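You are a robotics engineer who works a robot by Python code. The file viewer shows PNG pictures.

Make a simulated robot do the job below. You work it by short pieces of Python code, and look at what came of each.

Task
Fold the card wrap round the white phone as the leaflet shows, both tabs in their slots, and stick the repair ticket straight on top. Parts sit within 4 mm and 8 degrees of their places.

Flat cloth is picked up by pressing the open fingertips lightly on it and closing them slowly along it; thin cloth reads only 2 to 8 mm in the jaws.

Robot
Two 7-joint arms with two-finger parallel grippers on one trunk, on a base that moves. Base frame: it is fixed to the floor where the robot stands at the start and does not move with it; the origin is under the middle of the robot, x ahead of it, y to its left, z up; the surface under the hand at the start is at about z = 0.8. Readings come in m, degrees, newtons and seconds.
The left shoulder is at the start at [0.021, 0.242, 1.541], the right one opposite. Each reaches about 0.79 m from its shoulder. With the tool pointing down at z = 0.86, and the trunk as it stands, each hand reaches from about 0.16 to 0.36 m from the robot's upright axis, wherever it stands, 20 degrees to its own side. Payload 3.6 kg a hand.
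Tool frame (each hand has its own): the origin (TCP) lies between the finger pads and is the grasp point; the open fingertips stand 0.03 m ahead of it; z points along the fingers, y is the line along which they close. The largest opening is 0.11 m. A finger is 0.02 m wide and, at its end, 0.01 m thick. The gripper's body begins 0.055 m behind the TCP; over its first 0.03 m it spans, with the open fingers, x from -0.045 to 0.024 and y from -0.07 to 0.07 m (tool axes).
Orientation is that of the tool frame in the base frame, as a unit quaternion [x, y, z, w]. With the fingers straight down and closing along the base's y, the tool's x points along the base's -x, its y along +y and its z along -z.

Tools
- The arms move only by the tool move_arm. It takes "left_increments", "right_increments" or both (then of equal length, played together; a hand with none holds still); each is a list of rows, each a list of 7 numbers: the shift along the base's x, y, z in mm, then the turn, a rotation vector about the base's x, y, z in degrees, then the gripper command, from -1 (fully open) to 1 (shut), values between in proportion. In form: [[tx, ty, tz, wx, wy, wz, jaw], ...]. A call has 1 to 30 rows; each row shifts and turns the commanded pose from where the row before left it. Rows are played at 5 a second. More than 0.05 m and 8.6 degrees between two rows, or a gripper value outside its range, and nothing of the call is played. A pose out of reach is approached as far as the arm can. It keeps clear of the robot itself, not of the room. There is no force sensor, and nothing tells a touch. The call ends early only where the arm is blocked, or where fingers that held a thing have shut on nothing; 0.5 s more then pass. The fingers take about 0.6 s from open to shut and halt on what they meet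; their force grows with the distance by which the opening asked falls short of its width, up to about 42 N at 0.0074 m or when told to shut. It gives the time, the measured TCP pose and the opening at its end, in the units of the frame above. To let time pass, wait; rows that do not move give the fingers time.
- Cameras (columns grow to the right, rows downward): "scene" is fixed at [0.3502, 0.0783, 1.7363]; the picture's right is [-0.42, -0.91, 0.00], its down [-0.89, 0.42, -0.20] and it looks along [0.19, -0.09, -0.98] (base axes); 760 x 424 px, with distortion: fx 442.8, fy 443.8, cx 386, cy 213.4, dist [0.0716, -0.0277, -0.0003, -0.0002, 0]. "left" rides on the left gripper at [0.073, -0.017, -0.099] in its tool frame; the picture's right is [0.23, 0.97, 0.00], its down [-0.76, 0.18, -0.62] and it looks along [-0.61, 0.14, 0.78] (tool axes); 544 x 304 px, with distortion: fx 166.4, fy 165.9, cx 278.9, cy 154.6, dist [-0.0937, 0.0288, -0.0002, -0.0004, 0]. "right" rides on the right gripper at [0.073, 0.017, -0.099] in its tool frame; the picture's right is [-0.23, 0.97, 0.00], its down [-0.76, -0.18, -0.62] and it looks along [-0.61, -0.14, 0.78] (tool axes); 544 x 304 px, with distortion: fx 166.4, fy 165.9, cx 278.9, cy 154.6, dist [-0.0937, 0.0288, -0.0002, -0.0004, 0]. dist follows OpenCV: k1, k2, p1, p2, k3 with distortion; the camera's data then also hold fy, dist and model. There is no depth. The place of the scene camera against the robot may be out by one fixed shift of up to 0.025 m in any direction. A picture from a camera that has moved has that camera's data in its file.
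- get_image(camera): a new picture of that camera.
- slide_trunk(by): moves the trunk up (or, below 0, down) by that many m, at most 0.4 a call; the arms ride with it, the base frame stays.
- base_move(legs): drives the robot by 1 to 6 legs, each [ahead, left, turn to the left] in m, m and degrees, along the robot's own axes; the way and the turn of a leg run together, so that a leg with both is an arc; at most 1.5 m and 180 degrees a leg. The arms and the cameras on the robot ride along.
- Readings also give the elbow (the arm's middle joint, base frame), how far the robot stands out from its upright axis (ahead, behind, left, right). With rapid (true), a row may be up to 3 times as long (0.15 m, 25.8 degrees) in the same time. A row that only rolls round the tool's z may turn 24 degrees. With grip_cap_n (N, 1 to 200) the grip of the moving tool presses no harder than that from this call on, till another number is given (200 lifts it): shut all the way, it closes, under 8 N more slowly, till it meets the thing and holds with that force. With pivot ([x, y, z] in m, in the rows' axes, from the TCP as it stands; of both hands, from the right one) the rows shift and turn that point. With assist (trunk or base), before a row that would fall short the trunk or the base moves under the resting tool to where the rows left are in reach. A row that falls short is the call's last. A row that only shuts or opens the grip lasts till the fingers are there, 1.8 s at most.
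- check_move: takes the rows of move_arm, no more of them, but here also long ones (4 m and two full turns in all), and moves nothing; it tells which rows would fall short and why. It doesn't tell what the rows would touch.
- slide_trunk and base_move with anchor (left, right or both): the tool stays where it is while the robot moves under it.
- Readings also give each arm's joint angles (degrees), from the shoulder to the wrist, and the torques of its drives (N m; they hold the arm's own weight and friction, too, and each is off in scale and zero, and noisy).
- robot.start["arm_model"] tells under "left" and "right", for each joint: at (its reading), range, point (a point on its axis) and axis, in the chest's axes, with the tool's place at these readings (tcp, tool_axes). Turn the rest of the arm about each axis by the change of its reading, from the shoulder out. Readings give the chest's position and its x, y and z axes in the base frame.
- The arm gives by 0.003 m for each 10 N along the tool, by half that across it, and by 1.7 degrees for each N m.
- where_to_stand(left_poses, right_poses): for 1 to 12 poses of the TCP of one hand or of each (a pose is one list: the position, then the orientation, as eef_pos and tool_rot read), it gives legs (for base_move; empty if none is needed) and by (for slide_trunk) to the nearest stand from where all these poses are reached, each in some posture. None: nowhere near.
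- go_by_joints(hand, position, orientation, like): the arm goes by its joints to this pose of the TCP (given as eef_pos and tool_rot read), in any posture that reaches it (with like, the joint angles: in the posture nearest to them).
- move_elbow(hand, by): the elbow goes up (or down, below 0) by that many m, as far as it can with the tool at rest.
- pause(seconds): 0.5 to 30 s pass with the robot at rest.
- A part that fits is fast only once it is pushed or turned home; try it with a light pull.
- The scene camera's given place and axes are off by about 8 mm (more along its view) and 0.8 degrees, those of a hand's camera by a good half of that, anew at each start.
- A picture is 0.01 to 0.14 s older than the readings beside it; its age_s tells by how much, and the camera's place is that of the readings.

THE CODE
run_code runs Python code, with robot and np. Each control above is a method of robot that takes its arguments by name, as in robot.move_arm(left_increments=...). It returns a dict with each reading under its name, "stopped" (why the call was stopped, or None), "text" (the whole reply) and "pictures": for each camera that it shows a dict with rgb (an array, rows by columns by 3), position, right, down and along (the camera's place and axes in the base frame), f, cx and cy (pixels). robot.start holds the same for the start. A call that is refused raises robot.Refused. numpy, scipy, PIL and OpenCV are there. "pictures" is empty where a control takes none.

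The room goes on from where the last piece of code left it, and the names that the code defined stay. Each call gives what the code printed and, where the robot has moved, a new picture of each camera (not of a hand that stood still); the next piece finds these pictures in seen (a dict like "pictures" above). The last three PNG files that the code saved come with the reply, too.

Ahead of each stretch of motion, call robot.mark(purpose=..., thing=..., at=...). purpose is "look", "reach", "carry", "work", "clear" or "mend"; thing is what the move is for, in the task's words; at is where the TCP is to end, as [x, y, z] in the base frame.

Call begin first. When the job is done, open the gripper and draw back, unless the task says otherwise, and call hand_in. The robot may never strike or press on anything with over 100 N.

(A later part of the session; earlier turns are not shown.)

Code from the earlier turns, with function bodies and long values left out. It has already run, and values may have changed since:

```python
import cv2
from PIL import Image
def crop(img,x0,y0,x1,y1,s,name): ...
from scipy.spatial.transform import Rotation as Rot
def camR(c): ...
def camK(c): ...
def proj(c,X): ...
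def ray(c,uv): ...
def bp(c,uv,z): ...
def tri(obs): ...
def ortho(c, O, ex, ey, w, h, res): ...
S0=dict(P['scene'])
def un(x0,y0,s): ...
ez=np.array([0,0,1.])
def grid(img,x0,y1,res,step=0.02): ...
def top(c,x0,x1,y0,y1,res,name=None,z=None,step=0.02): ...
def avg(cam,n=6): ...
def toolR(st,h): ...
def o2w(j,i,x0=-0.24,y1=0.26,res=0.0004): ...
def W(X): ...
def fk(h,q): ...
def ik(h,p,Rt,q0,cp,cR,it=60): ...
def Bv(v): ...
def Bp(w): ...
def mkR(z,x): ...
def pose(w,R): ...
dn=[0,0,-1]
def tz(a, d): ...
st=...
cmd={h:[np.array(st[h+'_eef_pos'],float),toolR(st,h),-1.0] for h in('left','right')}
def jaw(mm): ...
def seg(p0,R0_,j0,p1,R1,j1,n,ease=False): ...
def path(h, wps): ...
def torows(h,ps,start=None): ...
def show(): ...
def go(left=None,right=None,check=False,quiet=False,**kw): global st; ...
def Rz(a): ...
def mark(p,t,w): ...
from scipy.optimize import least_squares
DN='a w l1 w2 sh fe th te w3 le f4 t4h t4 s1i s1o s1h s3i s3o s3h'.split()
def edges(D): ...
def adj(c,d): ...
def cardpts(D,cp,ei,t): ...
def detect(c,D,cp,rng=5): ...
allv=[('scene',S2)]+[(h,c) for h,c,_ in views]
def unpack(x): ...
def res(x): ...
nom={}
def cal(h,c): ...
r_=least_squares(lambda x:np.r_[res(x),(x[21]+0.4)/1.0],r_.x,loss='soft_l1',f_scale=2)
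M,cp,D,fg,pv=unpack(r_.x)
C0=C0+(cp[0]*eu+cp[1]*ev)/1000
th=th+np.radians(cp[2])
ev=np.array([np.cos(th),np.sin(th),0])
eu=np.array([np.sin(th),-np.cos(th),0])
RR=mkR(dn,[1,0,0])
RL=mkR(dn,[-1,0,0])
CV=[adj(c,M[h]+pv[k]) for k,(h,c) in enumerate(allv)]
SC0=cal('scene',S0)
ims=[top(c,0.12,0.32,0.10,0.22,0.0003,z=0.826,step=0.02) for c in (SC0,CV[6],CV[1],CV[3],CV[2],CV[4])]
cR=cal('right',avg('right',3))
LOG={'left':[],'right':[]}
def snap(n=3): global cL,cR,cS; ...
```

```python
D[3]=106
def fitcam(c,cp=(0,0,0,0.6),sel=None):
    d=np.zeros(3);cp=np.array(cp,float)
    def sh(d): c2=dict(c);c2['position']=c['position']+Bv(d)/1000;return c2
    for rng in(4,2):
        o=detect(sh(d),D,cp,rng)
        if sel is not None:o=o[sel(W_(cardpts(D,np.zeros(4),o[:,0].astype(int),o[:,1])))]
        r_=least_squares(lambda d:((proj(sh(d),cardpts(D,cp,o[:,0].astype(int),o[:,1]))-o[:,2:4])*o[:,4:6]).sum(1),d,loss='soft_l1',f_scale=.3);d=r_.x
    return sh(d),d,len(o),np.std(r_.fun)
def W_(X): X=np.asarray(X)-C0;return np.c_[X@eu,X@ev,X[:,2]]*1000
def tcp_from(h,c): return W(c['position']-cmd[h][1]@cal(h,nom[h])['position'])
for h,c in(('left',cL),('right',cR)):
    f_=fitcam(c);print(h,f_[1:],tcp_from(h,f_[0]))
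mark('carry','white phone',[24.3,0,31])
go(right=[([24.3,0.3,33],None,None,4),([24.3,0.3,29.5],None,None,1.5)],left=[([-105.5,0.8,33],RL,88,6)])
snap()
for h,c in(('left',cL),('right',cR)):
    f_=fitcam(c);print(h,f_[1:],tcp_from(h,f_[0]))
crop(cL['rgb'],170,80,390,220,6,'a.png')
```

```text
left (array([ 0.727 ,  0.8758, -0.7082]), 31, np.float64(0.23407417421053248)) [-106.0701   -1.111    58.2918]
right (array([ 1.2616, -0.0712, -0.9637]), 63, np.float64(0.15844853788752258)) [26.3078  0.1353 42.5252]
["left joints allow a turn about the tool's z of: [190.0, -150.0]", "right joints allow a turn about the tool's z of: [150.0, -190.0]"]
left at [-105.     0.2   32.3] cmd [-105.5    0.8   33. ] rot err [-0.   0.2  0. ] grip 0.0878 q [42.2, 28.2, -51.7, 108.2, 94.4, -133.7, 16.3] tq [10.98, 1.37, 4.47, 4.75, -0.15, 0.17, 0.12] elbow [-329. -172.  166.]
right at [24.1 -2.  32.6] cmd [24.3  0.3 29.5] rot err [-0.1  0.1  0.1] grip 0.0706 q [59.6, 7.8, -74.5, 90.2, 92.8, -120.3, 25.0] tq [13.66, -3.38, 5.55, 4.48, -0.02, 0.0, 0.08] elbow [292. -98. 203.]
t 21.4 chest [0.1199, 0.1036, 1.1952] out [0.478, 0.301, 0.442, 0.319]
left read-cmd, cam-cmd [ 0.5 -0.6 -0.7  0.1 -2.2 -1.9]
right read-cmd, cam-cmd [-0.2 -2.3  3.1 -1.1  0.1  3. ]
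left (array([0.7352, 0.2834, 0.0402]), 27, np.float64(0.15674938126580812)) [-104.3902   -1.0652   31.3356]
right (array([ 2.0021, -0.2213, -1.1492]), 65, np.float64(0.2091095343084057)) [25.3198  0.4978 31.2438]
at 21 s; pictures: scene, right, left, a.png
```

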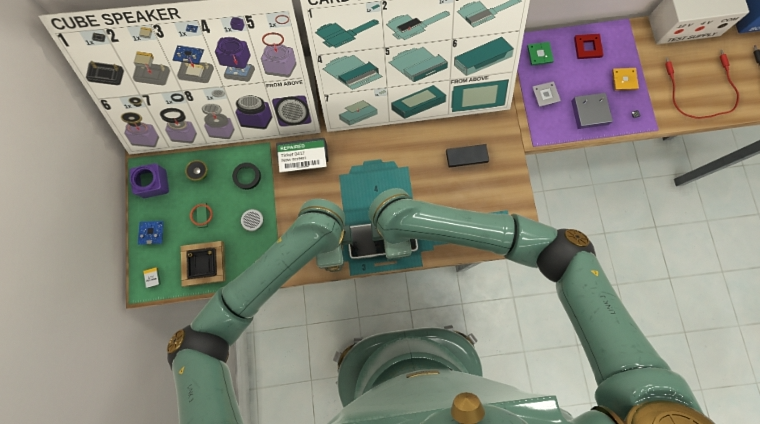

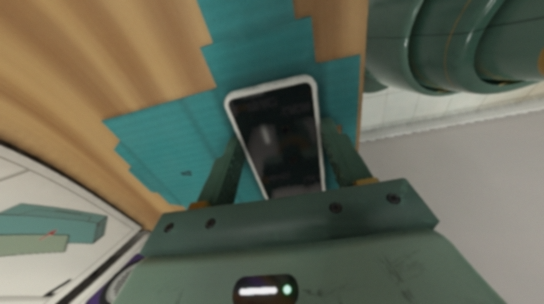

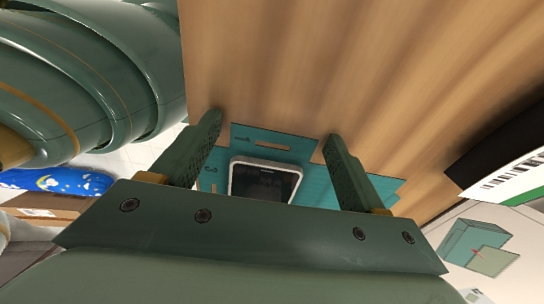

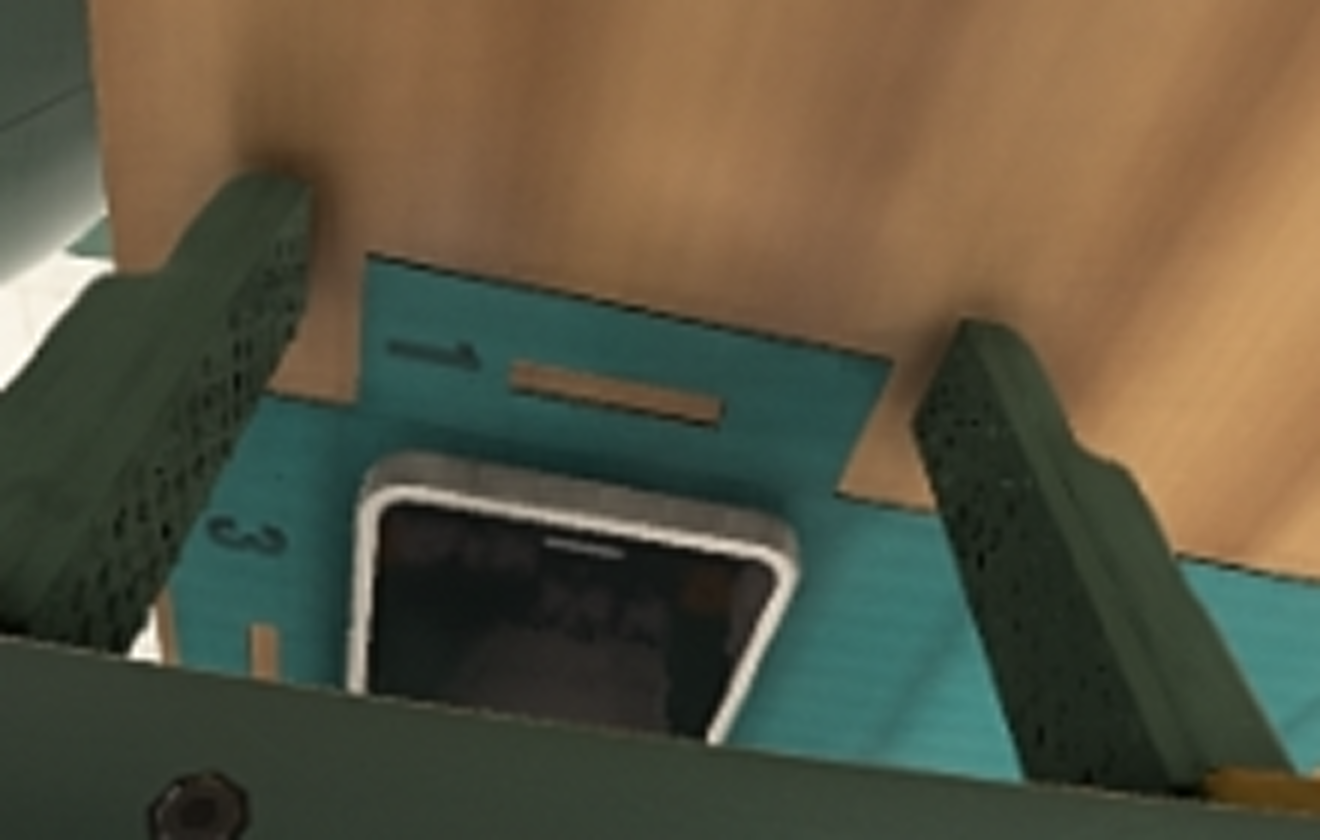

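```python
mark('reach','card wrap flap 1',[-105,0,30])
go(left=[([-106,1.8,30],None,None,1.5)])
snap()
f_=fitcam(cL);print(f_[1:],tcp_from('left',f_[0]))
crop(cL['rgb'],170,80,390,220,6,'a.png')
top(f_[0],-0.13,0.0,-0.07,0.07,0.00015,'b.png',z=0.8014,step=0.01)
top(fitcam(cR)[0],0.0,0.13,-0.07,0.07,0.00015,'c.png',z=0.8014,step=0.01);
```

```text
["left joints allow a turn about the tool's z of: [190.0, -150.0]"]
left at [-106.9    2.    29.9] cmd [-106.     1.8   30. ] rot err [0. 0. 0.] grip 0.0877 q [41.2, 27.6, -50.5, 107.6, 93.8, -134.1, 15.5] tq [10.68, 1.49, 4.08, 4.21, -0.15, 0.14, 0.09] elbow [-329. -175.  161.]
right at [24.1 -1.9 32.6] cmd [24.3  0.3 29.5] rot err [-0.1  0.1  0.1] grip 0.0706 q [59.6, 7.8, -74.5, 90.1, 92.7, -120.3, 24.9] tq [12.61, -4.31, 5.46, 3.95, -0.17, 0.11, -0.01] elbow [ 295. -100.  203.]
t 22.4 chest [0.1203, 0.1043, 1.1955] out [0.479, 0.301, 0.44, 0.319]
left read-cmd, cam-cmd [-0.9  0.2 -0.1  0.1 -1.7 -1.3]
right read-cmd, cam-cmd [-0.2 -2.2  3.1 -1.1  0.1  3. ]
(array([0.842 , 0.3493, 0.7002]), 26, np.float64(0.2225212772032704)) [-105.0486    0.4425   29.3947]
at 22 s; pictures: scene, a.png, b.png, c.png
```

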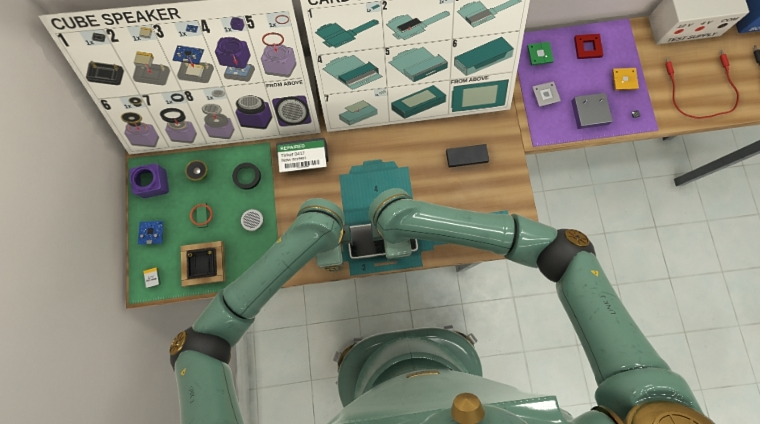

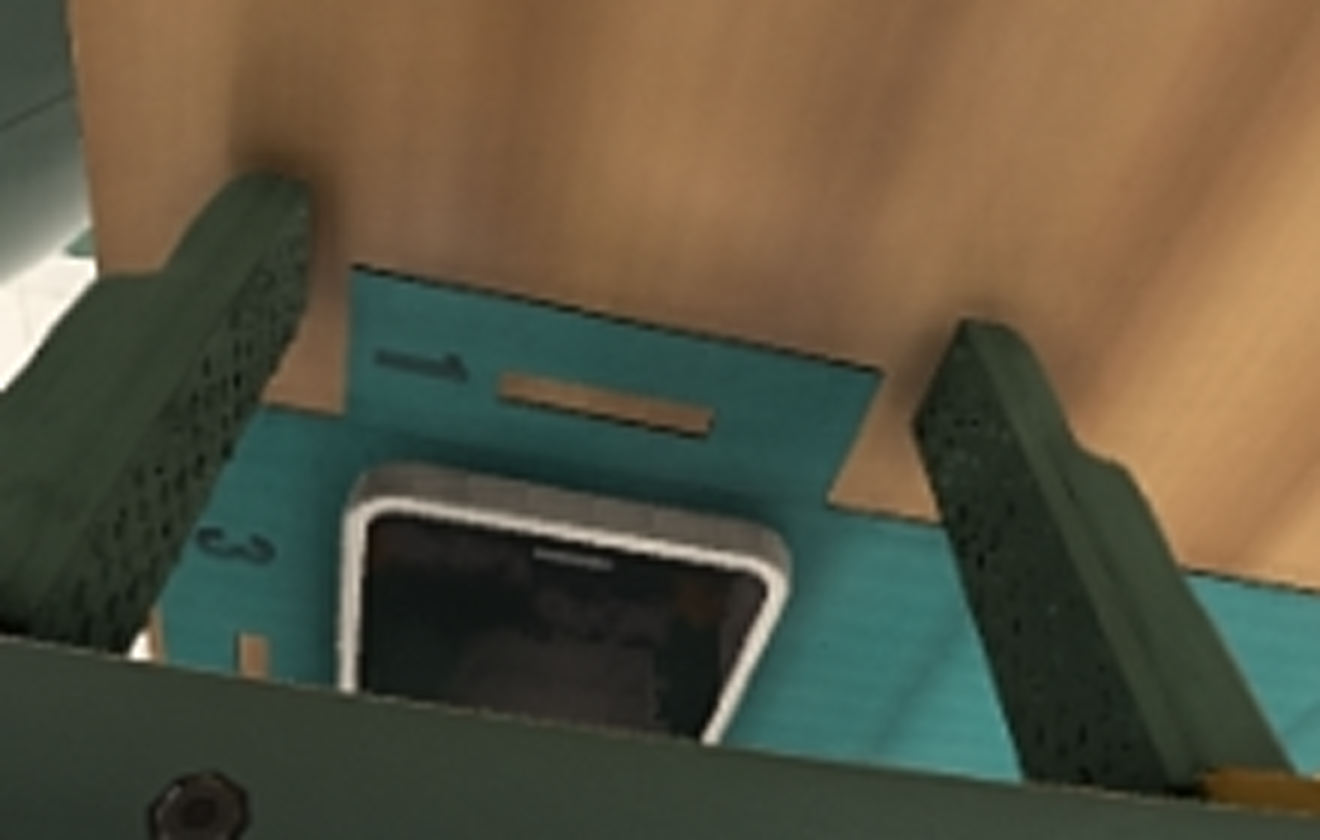

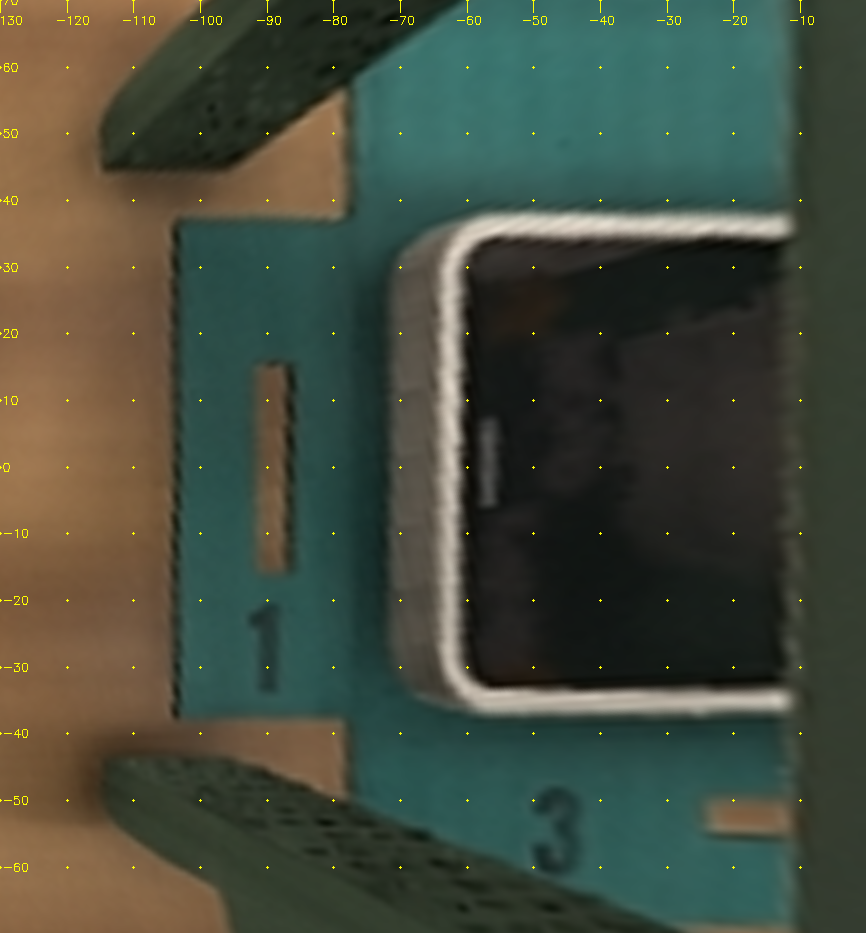

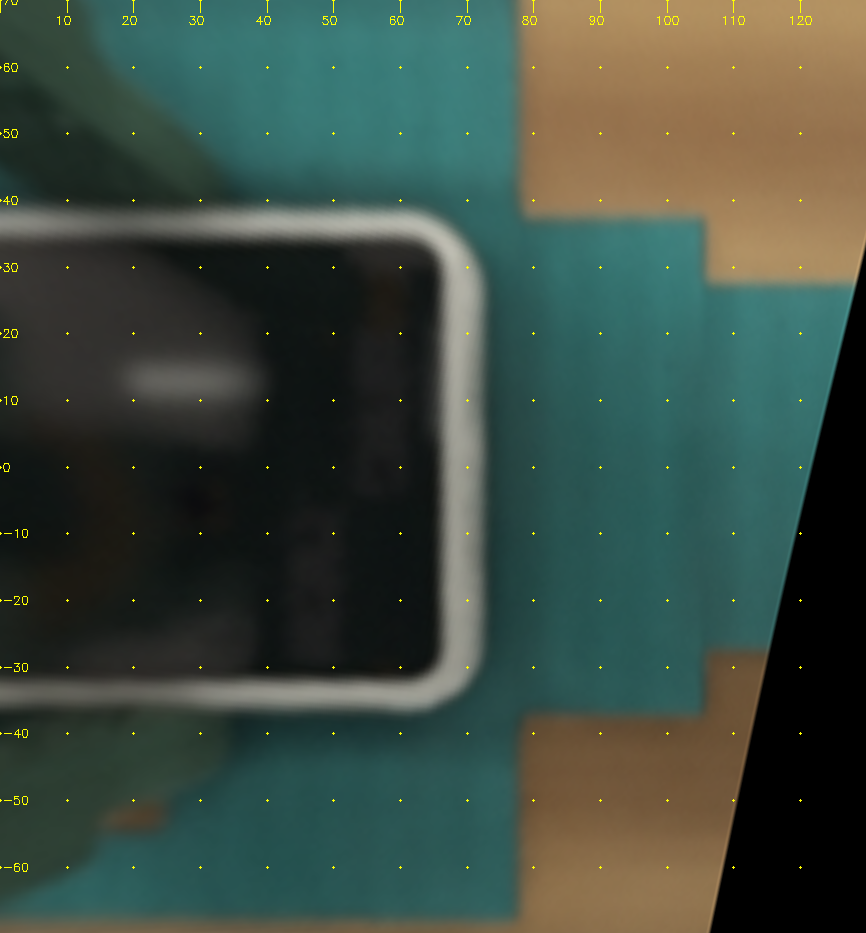

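```python
go(left=[([-106,1.4,30],None,0,5)],grip_cap_n=7)
def arc1(a,r=22.5): return [-106+22.5-r*np.cos(np.radians(a)),1.4,31+r*np.sin(np.radians(a))]
if st['left_grip_width']>0.068:
    mark('work','card wrap flap 1',arc1(105))
    go(left=[(arc1(a),None,None,10) for a in (8,16,26,36,46)])
snap();crop(cL['rgb'],170,80,390,220,6,'a.png')
```

```text
["left joints allow a turn about the tool's z of: [190.0, -150.0]"]
left at [-106.6    0.8   29.8] cmd [-106.     1.4   30. ] rot err [0. 0. 0.] grip 0.0751 q [41.1, 27.7, -50.5, 107.9, 93.8, -134.1, 15.6] tq [10.85, 1.77, 4.4, 4.49, -0.24, 0.2, 0.04] elbow [-329. -173.  161.]
right at [24.1 -1.9 32.6] cmd [24.3  0.3 29.5] rot err [-0.1  0.1  0.1] grip 0.0706 q [59.6, 7.8, -74.5, 90.1, 92.7, -120.3, 24.9] tq [12.77, -3.43, 5.58, 4.61, -0.05, 0.07, -0.03] elbow [ 295. -100.  203.]
t 23.5 chest [0.1204, 0.1042, 1.1954] out [0.477, 0.301, 0.44, 0.319]
STOP stopped in row 5 (left hand): the held thing left the tool; the commanded pose is now the measured one ["left joints allow a turn about the tool's z of: [200.0, -150.0]", 'stopped in row 5 (left hand): the held thing left the tool; the commanded pose is now the measured one']
left at [-100.8    2.3   45.4] cmd [-99.1   1.4  47.2] rot err [0. 0. 0.] grip 0.0548 q [44.1, 27.9, -52.2, 109.0, 98.0, -136.2, 19.7] tq [11.75, 1.9, 4.65, 4.52, -0.02, 0.14, 0.05] elbow [-328. -164.  170.]
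right at [24.2  0.8 32.4] cmd [24.3  0.3 29.5] rot err [-0.1  0.1  0.1] grip 0.0706 q [59.6, 7.8, -74.5, 90.1, 92.8, -120.3, 24.9] tq [13.76, -4.27, 6.64, 5.09, 0.06, 0.13, -0.01] elbow [ 295. -100.  203.]
t 25.4 chest [0.1218, 0.1035, 1.1928] out [0.478, 0.301, 0.441, 0.319]
left read-cmd, cam-cmd [-1.6  0.9 -1.8 -1.5 -0.1 -2.2]
right read-cmd, cam-cmd [-0.1  0.5  2.9 -0.5 -0.3  2.1]
at 28 s; pictures: scene, left, a.png
```

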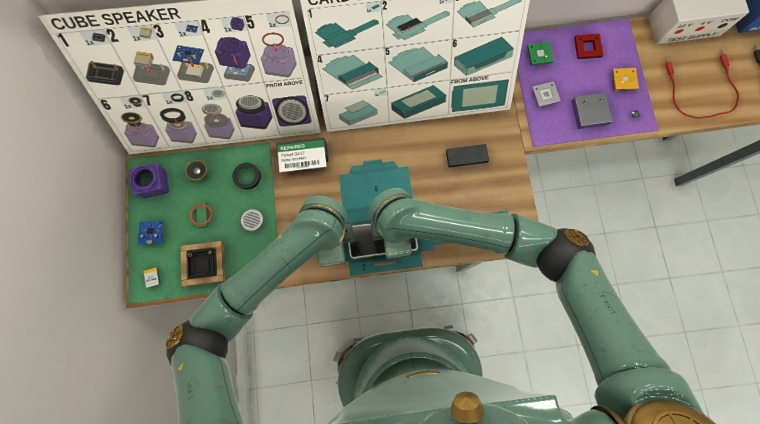

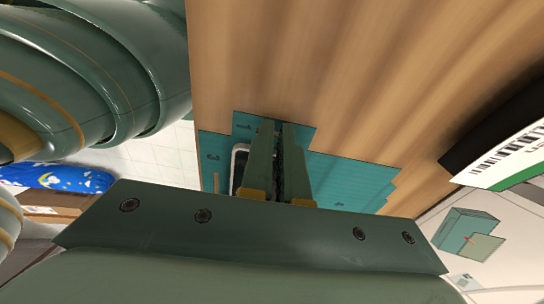

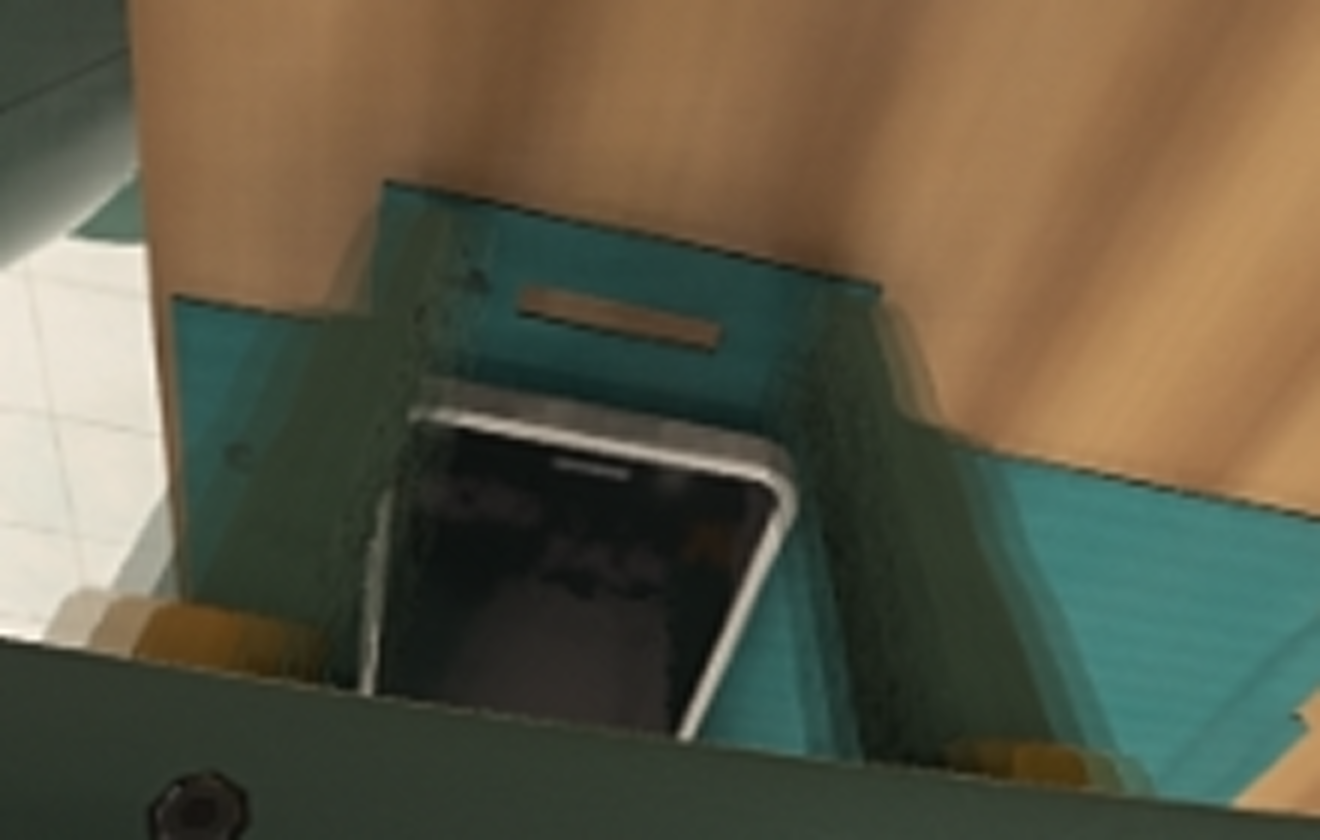

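```python
ANG=dict(w1=0,w2=0,st=0,f2=0,t2=0,w3=0,w4=0,lid=0,f4=0,t4=0);POS=[0,0,0]
def model(A=None,P_=None,zc=0.7):
    A={**ANG,**(A or {})};P_=POS if P_ is None else P_;out={}
    out['base']=np.array([[-77.6,-40.5,zc],[77.6,-40.5,zc],[77.6,40.5,zc],[-77.6,40.5,zc]])
    ch=[((-1,0),77.6,[('w1',26.3,37.7,37.7,(9,14.6,16.1))]),((1,0),77.6,[('w2',28.3,37.7,37.7,None),('st',156.8,27.7,27.7,None),('f2',16.2,27.7,27.7,None),('t2',7.5,15,13,None)]),
        ((0,-1),40.5,[('w3',28.2,77.6,77.6,(9.2,15,24.2))]),((0,1),40.5,[('w4',30.5,77.6,77.6,None),('lid',83,77.6,77.6,None),('f4',17.6,54,48,None),('t4',7.5,22,20,None)])]
    for d,r0,ps in ch:
        d=np.array([*d,0.]);s_=np.cross(ez,d);p=d*r0+ez*zc;a=0
        for nm,Ln,h0,h1,sl in ps:
            a+=np.radians(A[nm]);e=d*np.cos(a)+ez*np.sin(a);q=p+e*Ln
            out[nm]=np.array([p-s_*h0,q-s_*h1,q+s_*h1,p+s_*h0])
            if sl:out[nm+'s']=np.array([p+e*sl[0]-s_*sl[2],p+e*sl[1]-s_*sl[2],p+e*sl[1]+s_*sl[2],p+e*sl[0]+s_*sl[2]])
            p=q
    return {k:v@Rz(P_[2]).T+[P_[0],P_[1],0] for k,v in out.items()}
def Bps(w): w=np.asarray(w,float)/1000;return C0+w[:,:1]*eu+w[:,1:2]*ev+w[:,2:]*ez
def over(c,box,s_,name,A=None,P_=None,extra=None,both=False):
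    x0,y0,x1,y1=box;im=cv2.resize(c['rgb'][y0:y1,x0:x1],None,fx=s_,fy=s_,interpolation=cv2.INTER_CUBIC);raw=im.copy()
    for k,v in {**model(A,P_),**(extra or {})}.items():
        pts=np.concatenate([np.linspace(v[i],v[(i+1)%len(v)],12) for i in range(len(v))])
        u=(proj(c,Bps(pts))-[x0,y0]+.5)*s_-.5
        if np.abs(u).max()<2e4: cv2.polylines(im,[np.round(u*4).astype(np.int32)],True,(255,255,0),1,cv2.LINE_AA,2)
    if both:im=np.vstack([raw,im])
    Image.fromarray(im).save(name)
snap()
over(cL,(190,90,360,200),8,'a.png')
```

```text
left read-cmd, cam-cmd [-1.6  0.9 -1.8 -1.2 -1.6 -3.2]
right read-cmd, cam-cmd [-0.1  0.5  2.9 -0.5 -0.3  2.1]
at 28 s; pictures: a.png
```

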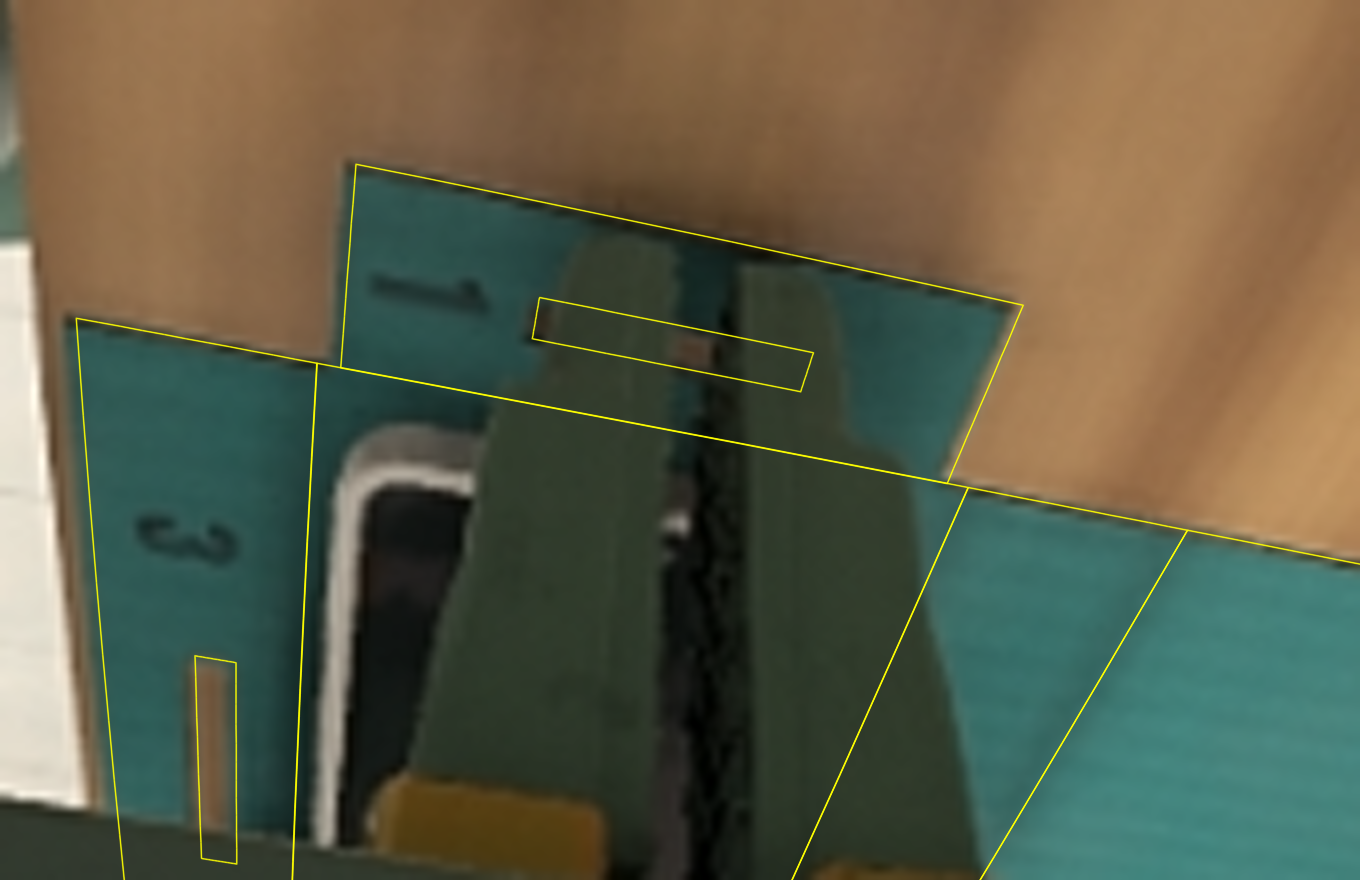

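```python
def resync(h,j=None):
    c=avg(h,1);R=toolR(st,h)
    cmd[h][0]=(np.array(st[h+'_eef_pos'])+c['position']-R@nom[h]['position'])/2
    if np.linalg.norm(Rot.from_matrix(R@cmd[h][1].T).as_rotvec())>0.008: cmd[h][1]=R
resync('left');print(W(cmd['left'][0]))
mark('mend','card wrap flap 1',[-106,0,29])
go(left=[([-104,0,40],None,86,3),([-107,0,32],None,None,4),([-107,0,28.3],None,None,2)],right=[([24.3,0.3,27.5],None,None,1)],grip_cap_n=30)
snap()
f_=fitcam(cL);print(f_[1:],tcp_from('left',f_[0]))
top(f_[0],-0.13,0.0,-0.07,0.07,0.00015,'b.png',z=0.8014,step=0.01);
```

```text
[-100.551     1.0623   44.7   ]
["left joints allow a turn about the tool's z of: [190.0, -150.0]", "right joints allow a turn about the tool's z of: [150.0, -190.0]"]
left at [-106.    -0.1   29.8] cmd [-107.    -0.    28.3] rot err [-0.1 -0.1 -0.2] grip 0.0867 q [41.5, 28.3, -51.0, 108.1, 93.8, -133.1, 15.3] tq [9.26, 2.16, 3.97, 3.13, -0.32, 0.06, 0.03] elbow [-333. -175.  166.]
right at [24.1  0.7 32.3] cmd [24.3  0.3 27.5] rot err [-0.   0.2  0.1] grip 0.0706 q [59.6, 7.8, -74.5, 90.0, 92.7, -120.2, 24.9] tq [11.92, -4.66, 5.18, 4.45, 0.24, 0.24, -0.08] elbow [ 293. -100.  202.]
t 30.1 chest [0.1214, 0.1035, 1.193] out [0.477, 0.301, 0.443, 0.319]
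left read-cmd, cam-cmd [ 1.  -0.1  1.5 -0.4 -1.5  2. ]
right read-cmd, cam-cmd [-0.2  0.4  4.8 -0.7 -0.6  4.1]
(array([ 1.2953,  1.0358, -1.298 ]), 24, np.float64(0.19836026688459477)) [-106.2382   -0.1517   28.9164]
at 30 s; pictures: scene, left, b.png
```

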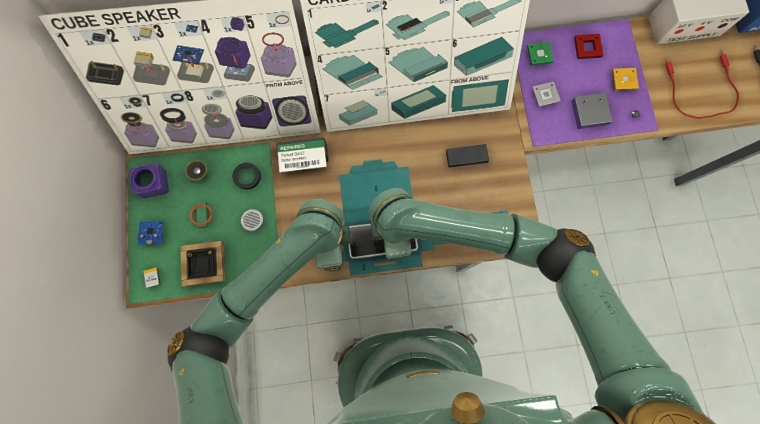

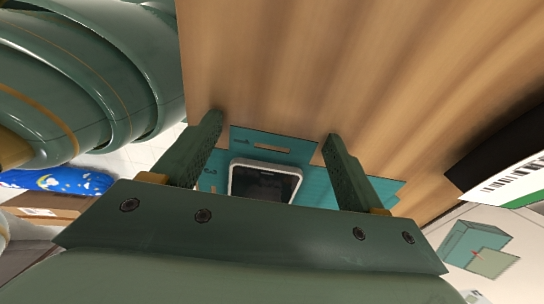

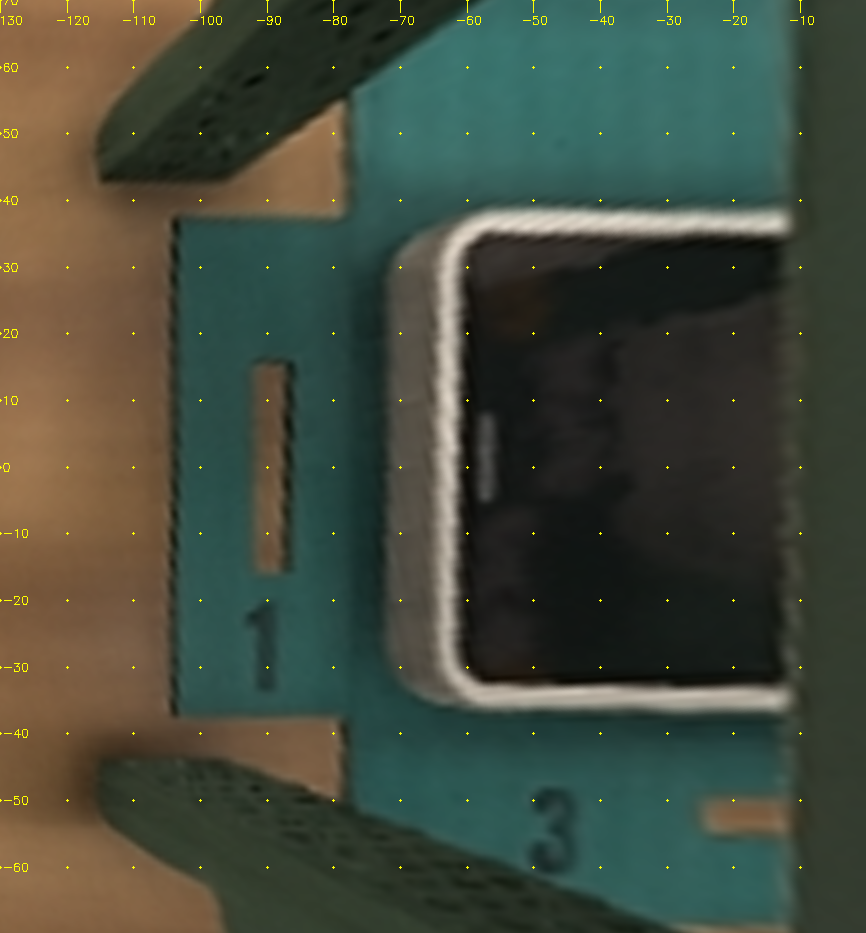

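```python
go(left=[([-107,0,28.8],None,0,5)],grip_cap_n=15)
cA=cal('left',avg('left',2))
mark('work','card wrap flap 1',[-80,0,52])
ok=go(left=[([-106.9,0,32.5],None,None,5),([-106,0,36],None,None,5)])
snap(1)
over(cA,(190,100,360,180),8,'a.png');over(cL,(190,100,360,180),8,'b.png',A=dict(w1=15),both=True)
```

```text
["left joints allow a turn about the tool's z of: [190.0, -150.0]"]
left at [-106.1    0.    29.8] cmd [-107.    -0.    28.8] rot err [-0.  -0.  -0.1] grip 0.0749 q [41.6, 28.3, -51.2, 108.0, 93.8, -133.2, 15.5] tq [9.29, 2.41, 3.5, 4.07, 0.17, 0.11, 0.14] elbow [-333. -175.  166.]
right at [24.   0.3 32.3] cmd [24.3  0.3 27.5] rot err [-0.1  0.2  0.2] grip 0.0706 q [59.6, 7.8, -74.5, 90.1, 92.7, -120.2, 24.8] tq [12.26, -4.03, 5.18, 4.5, 0.23, 0.17, 0.1] elbow [ 293. -100.  202.]
t 31.4 chest [0.1214, 0.1035, 1.1929] out [0.477, 0.301, 0.443, 0.319]
STOP stopped in row 2 (left hand): the held thing left the tool; the commanded pose is now the measured one ["left joints allow a turn about the tool's z of: [190.0, -150.0]", 'stopped in row 2 (left hand): the held thing left the tool; the commanded pose is now the measured one']
left at [-106.     0.5   36.8] cmd [-106.   -0.   36.] rot err [-0.1 -0.1 -0.1] grip 0.0571 q [42.7, 28.6, -51.9, 108.7, 95.6, -134.1, 17.2] tq [11.7, 2.11, 4.57, 4.5, -0.04, 0.11, 0.08] elbow [-333. -172.  170.]
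right at [23.8  0.7 32.4] cmd [24.3  0.3 27.5] rot err [-0.2  0.1  0. ] grip 0.0706 q [59.7, 7.8, -74.5, 90.1, 92.8, -120.3, 25.0] tq [13.64, -4.77, 6.69, 5.11, 0.06, 0.13, -0.02] elbow [ 293. -100.  202.]
t 33.1 chest [0.1218, 0.1035, 1.1928] out [0.478, 0.301, 0.444, 0.318]
left read-cmd, cam-cmd [-0.   0.5  0.8 -0.7 -0.3 -0.2]
right read-cmd, cam-cmd [-0.5  0.4  4.9 -0.9 -0.5  4.1]
at 34 s; pictures: scene, left, a.png, b.png
```

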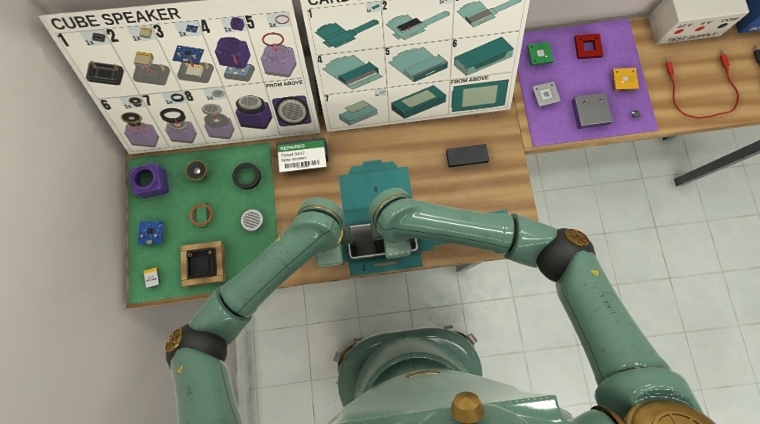

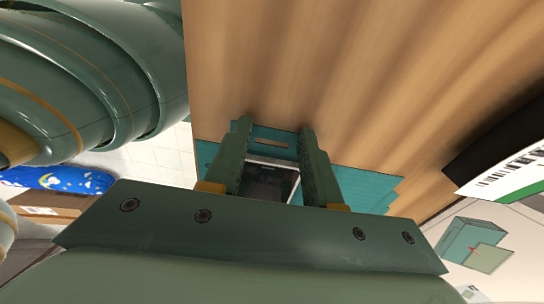

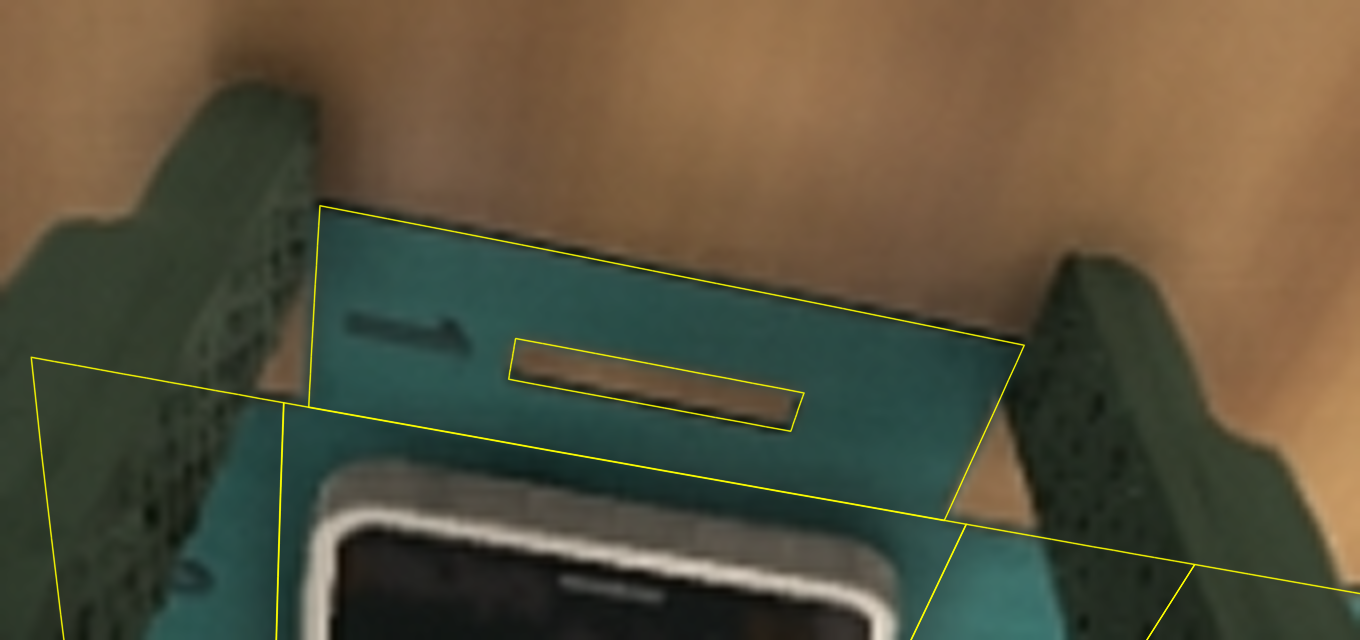

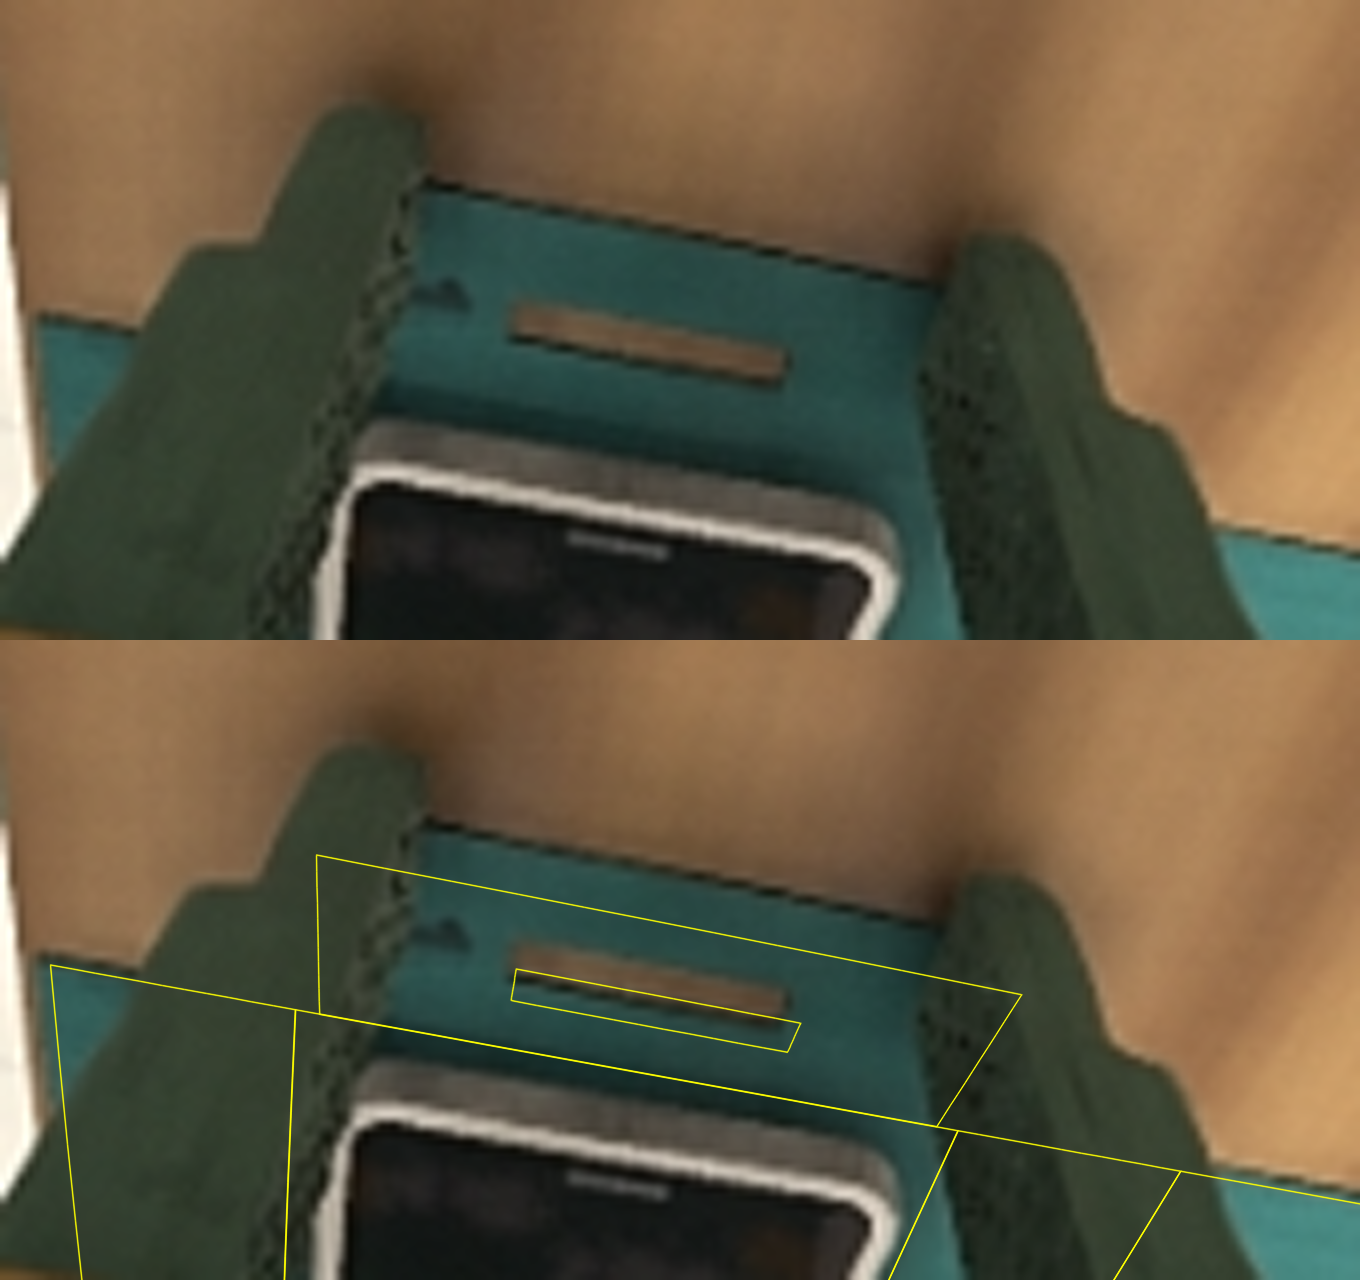

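```python
resync('left');cmd['right'][0]=Bp([24.3,0.3,31.4]);print(W(cmd['left'][0]))
mark('mend','card wrap',[-102,0,30])
go(left=[([-104,0,36],None,86,3),([-101,0,35],None,None,2),([-101,0,29.4],None,None,3)],quiet=True)
go(left=[(None,None,0,3)],grip_cap_n=8)
if st['left_grip_width']>0.07:
    mark('carry','card wrap',[-101,-55,30])
    go(left=[([-101,-3,29.6],None,None,3),([-101,-52,29.6],None,None,7),([-101,-55,29.6],None,None,3)],right=[([24.3,-2.7,31.6],None,None,3),([24.3,-51.7,31.6],None,None,7),([24.3,-54.7,31.6],None,None,3)])
snap();POS=[0,-55,0]
top(cL,-0.15,0.0,-0.13,0.03,0.00018,'a.png',z=0.8014,step=0.01)
top(cR,0.0,0.15,-0.13,0.03,0.00018,'b.png',z=0.8014,step=0.01);
top(cS,-0.15,0.35,-0.14,0.16,0.0004,'c.png',z=0.8014);
```

```text
[-106.1126   -0.0612   36.0488]
["left joints allow a turn about the tool's z of: [190.0, -150.0]"]
["left joints allow a turn about the tool's z of: [190.0, -150.0]"]
left at [-101.1    0.4   29.8] cmd [-101.     0.    29.4] rot err [-0.1 -0.1  0.1] grip 0.0756 q [42.4, 27.7, -52.3, 107.7, 93.8, -132.9, 16.3] tq [10.9, 1.34, 4.38, 3.76, 0.01, 0.11, 0.07] elbow [-328. -170.  168.]
right at [24.2 -0.6 32.5] cmd [24.3  0.3 31.4] rot err [-0.1  0.1  0. ] grip 0.0706 q [59.6, 7.8, -74.5, 90.0, 92.8, -120.2, 24.9] tq [14.39, -4.36, 6.5, 5.33, 0.11, 0.11, -0.02] elbow [ 293. -100.  202.]
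t 38.9 chest [0.1216, 0.1036, 1.1929] out [0.478, 0.301, 0.439, 0.318]
["left joints allow a turn about the tool's z of: [200.0, -140.0]", "right joints allow a turn about the tool's z of: [130.0, -210.0]"]
left at [-100.3  -54.1   29.6] cmd [-101.   -55.    29.6] rot err [ 0.1 -0.1  0.1] grip 0.0756 q [38.4, 31.9, -55.6, 119.1, 94.4, -134.5, 25.3] tq [9.04, 2.42, 3.92, 4.63, 0.08, 0.22, 0.09] elbow [-350. -193.  162.]
right at [ 23.5 -55.3  33. ] cmd [ 24.3 -54.7  31.6] rot err [-0.1  0.1  0. ] grip 0.0706 q [58.4, 10.2, -79.5, 101.5, 94.3, -122.3, 36.3] tq [13.02, -4.98, 6.8, 5.05, 0.14, 0.11, -0.01] elbow [ 308. -109.  196.]
t 41.4 chest [0.1217, 0.1035, 1.1928] out [0.424, 0.301, 0.459, 0.323]
left read-cmd, cam-cmd [ 0.7  0.9  0.   1.  -0.2 -0.5]
right read-cmd, cam-cmd [-0.8 -0.6  1.4 -1.1 -1.   0.1]
at 41 s; pictures: scene, right, left, a.png, b.png, c.png
```

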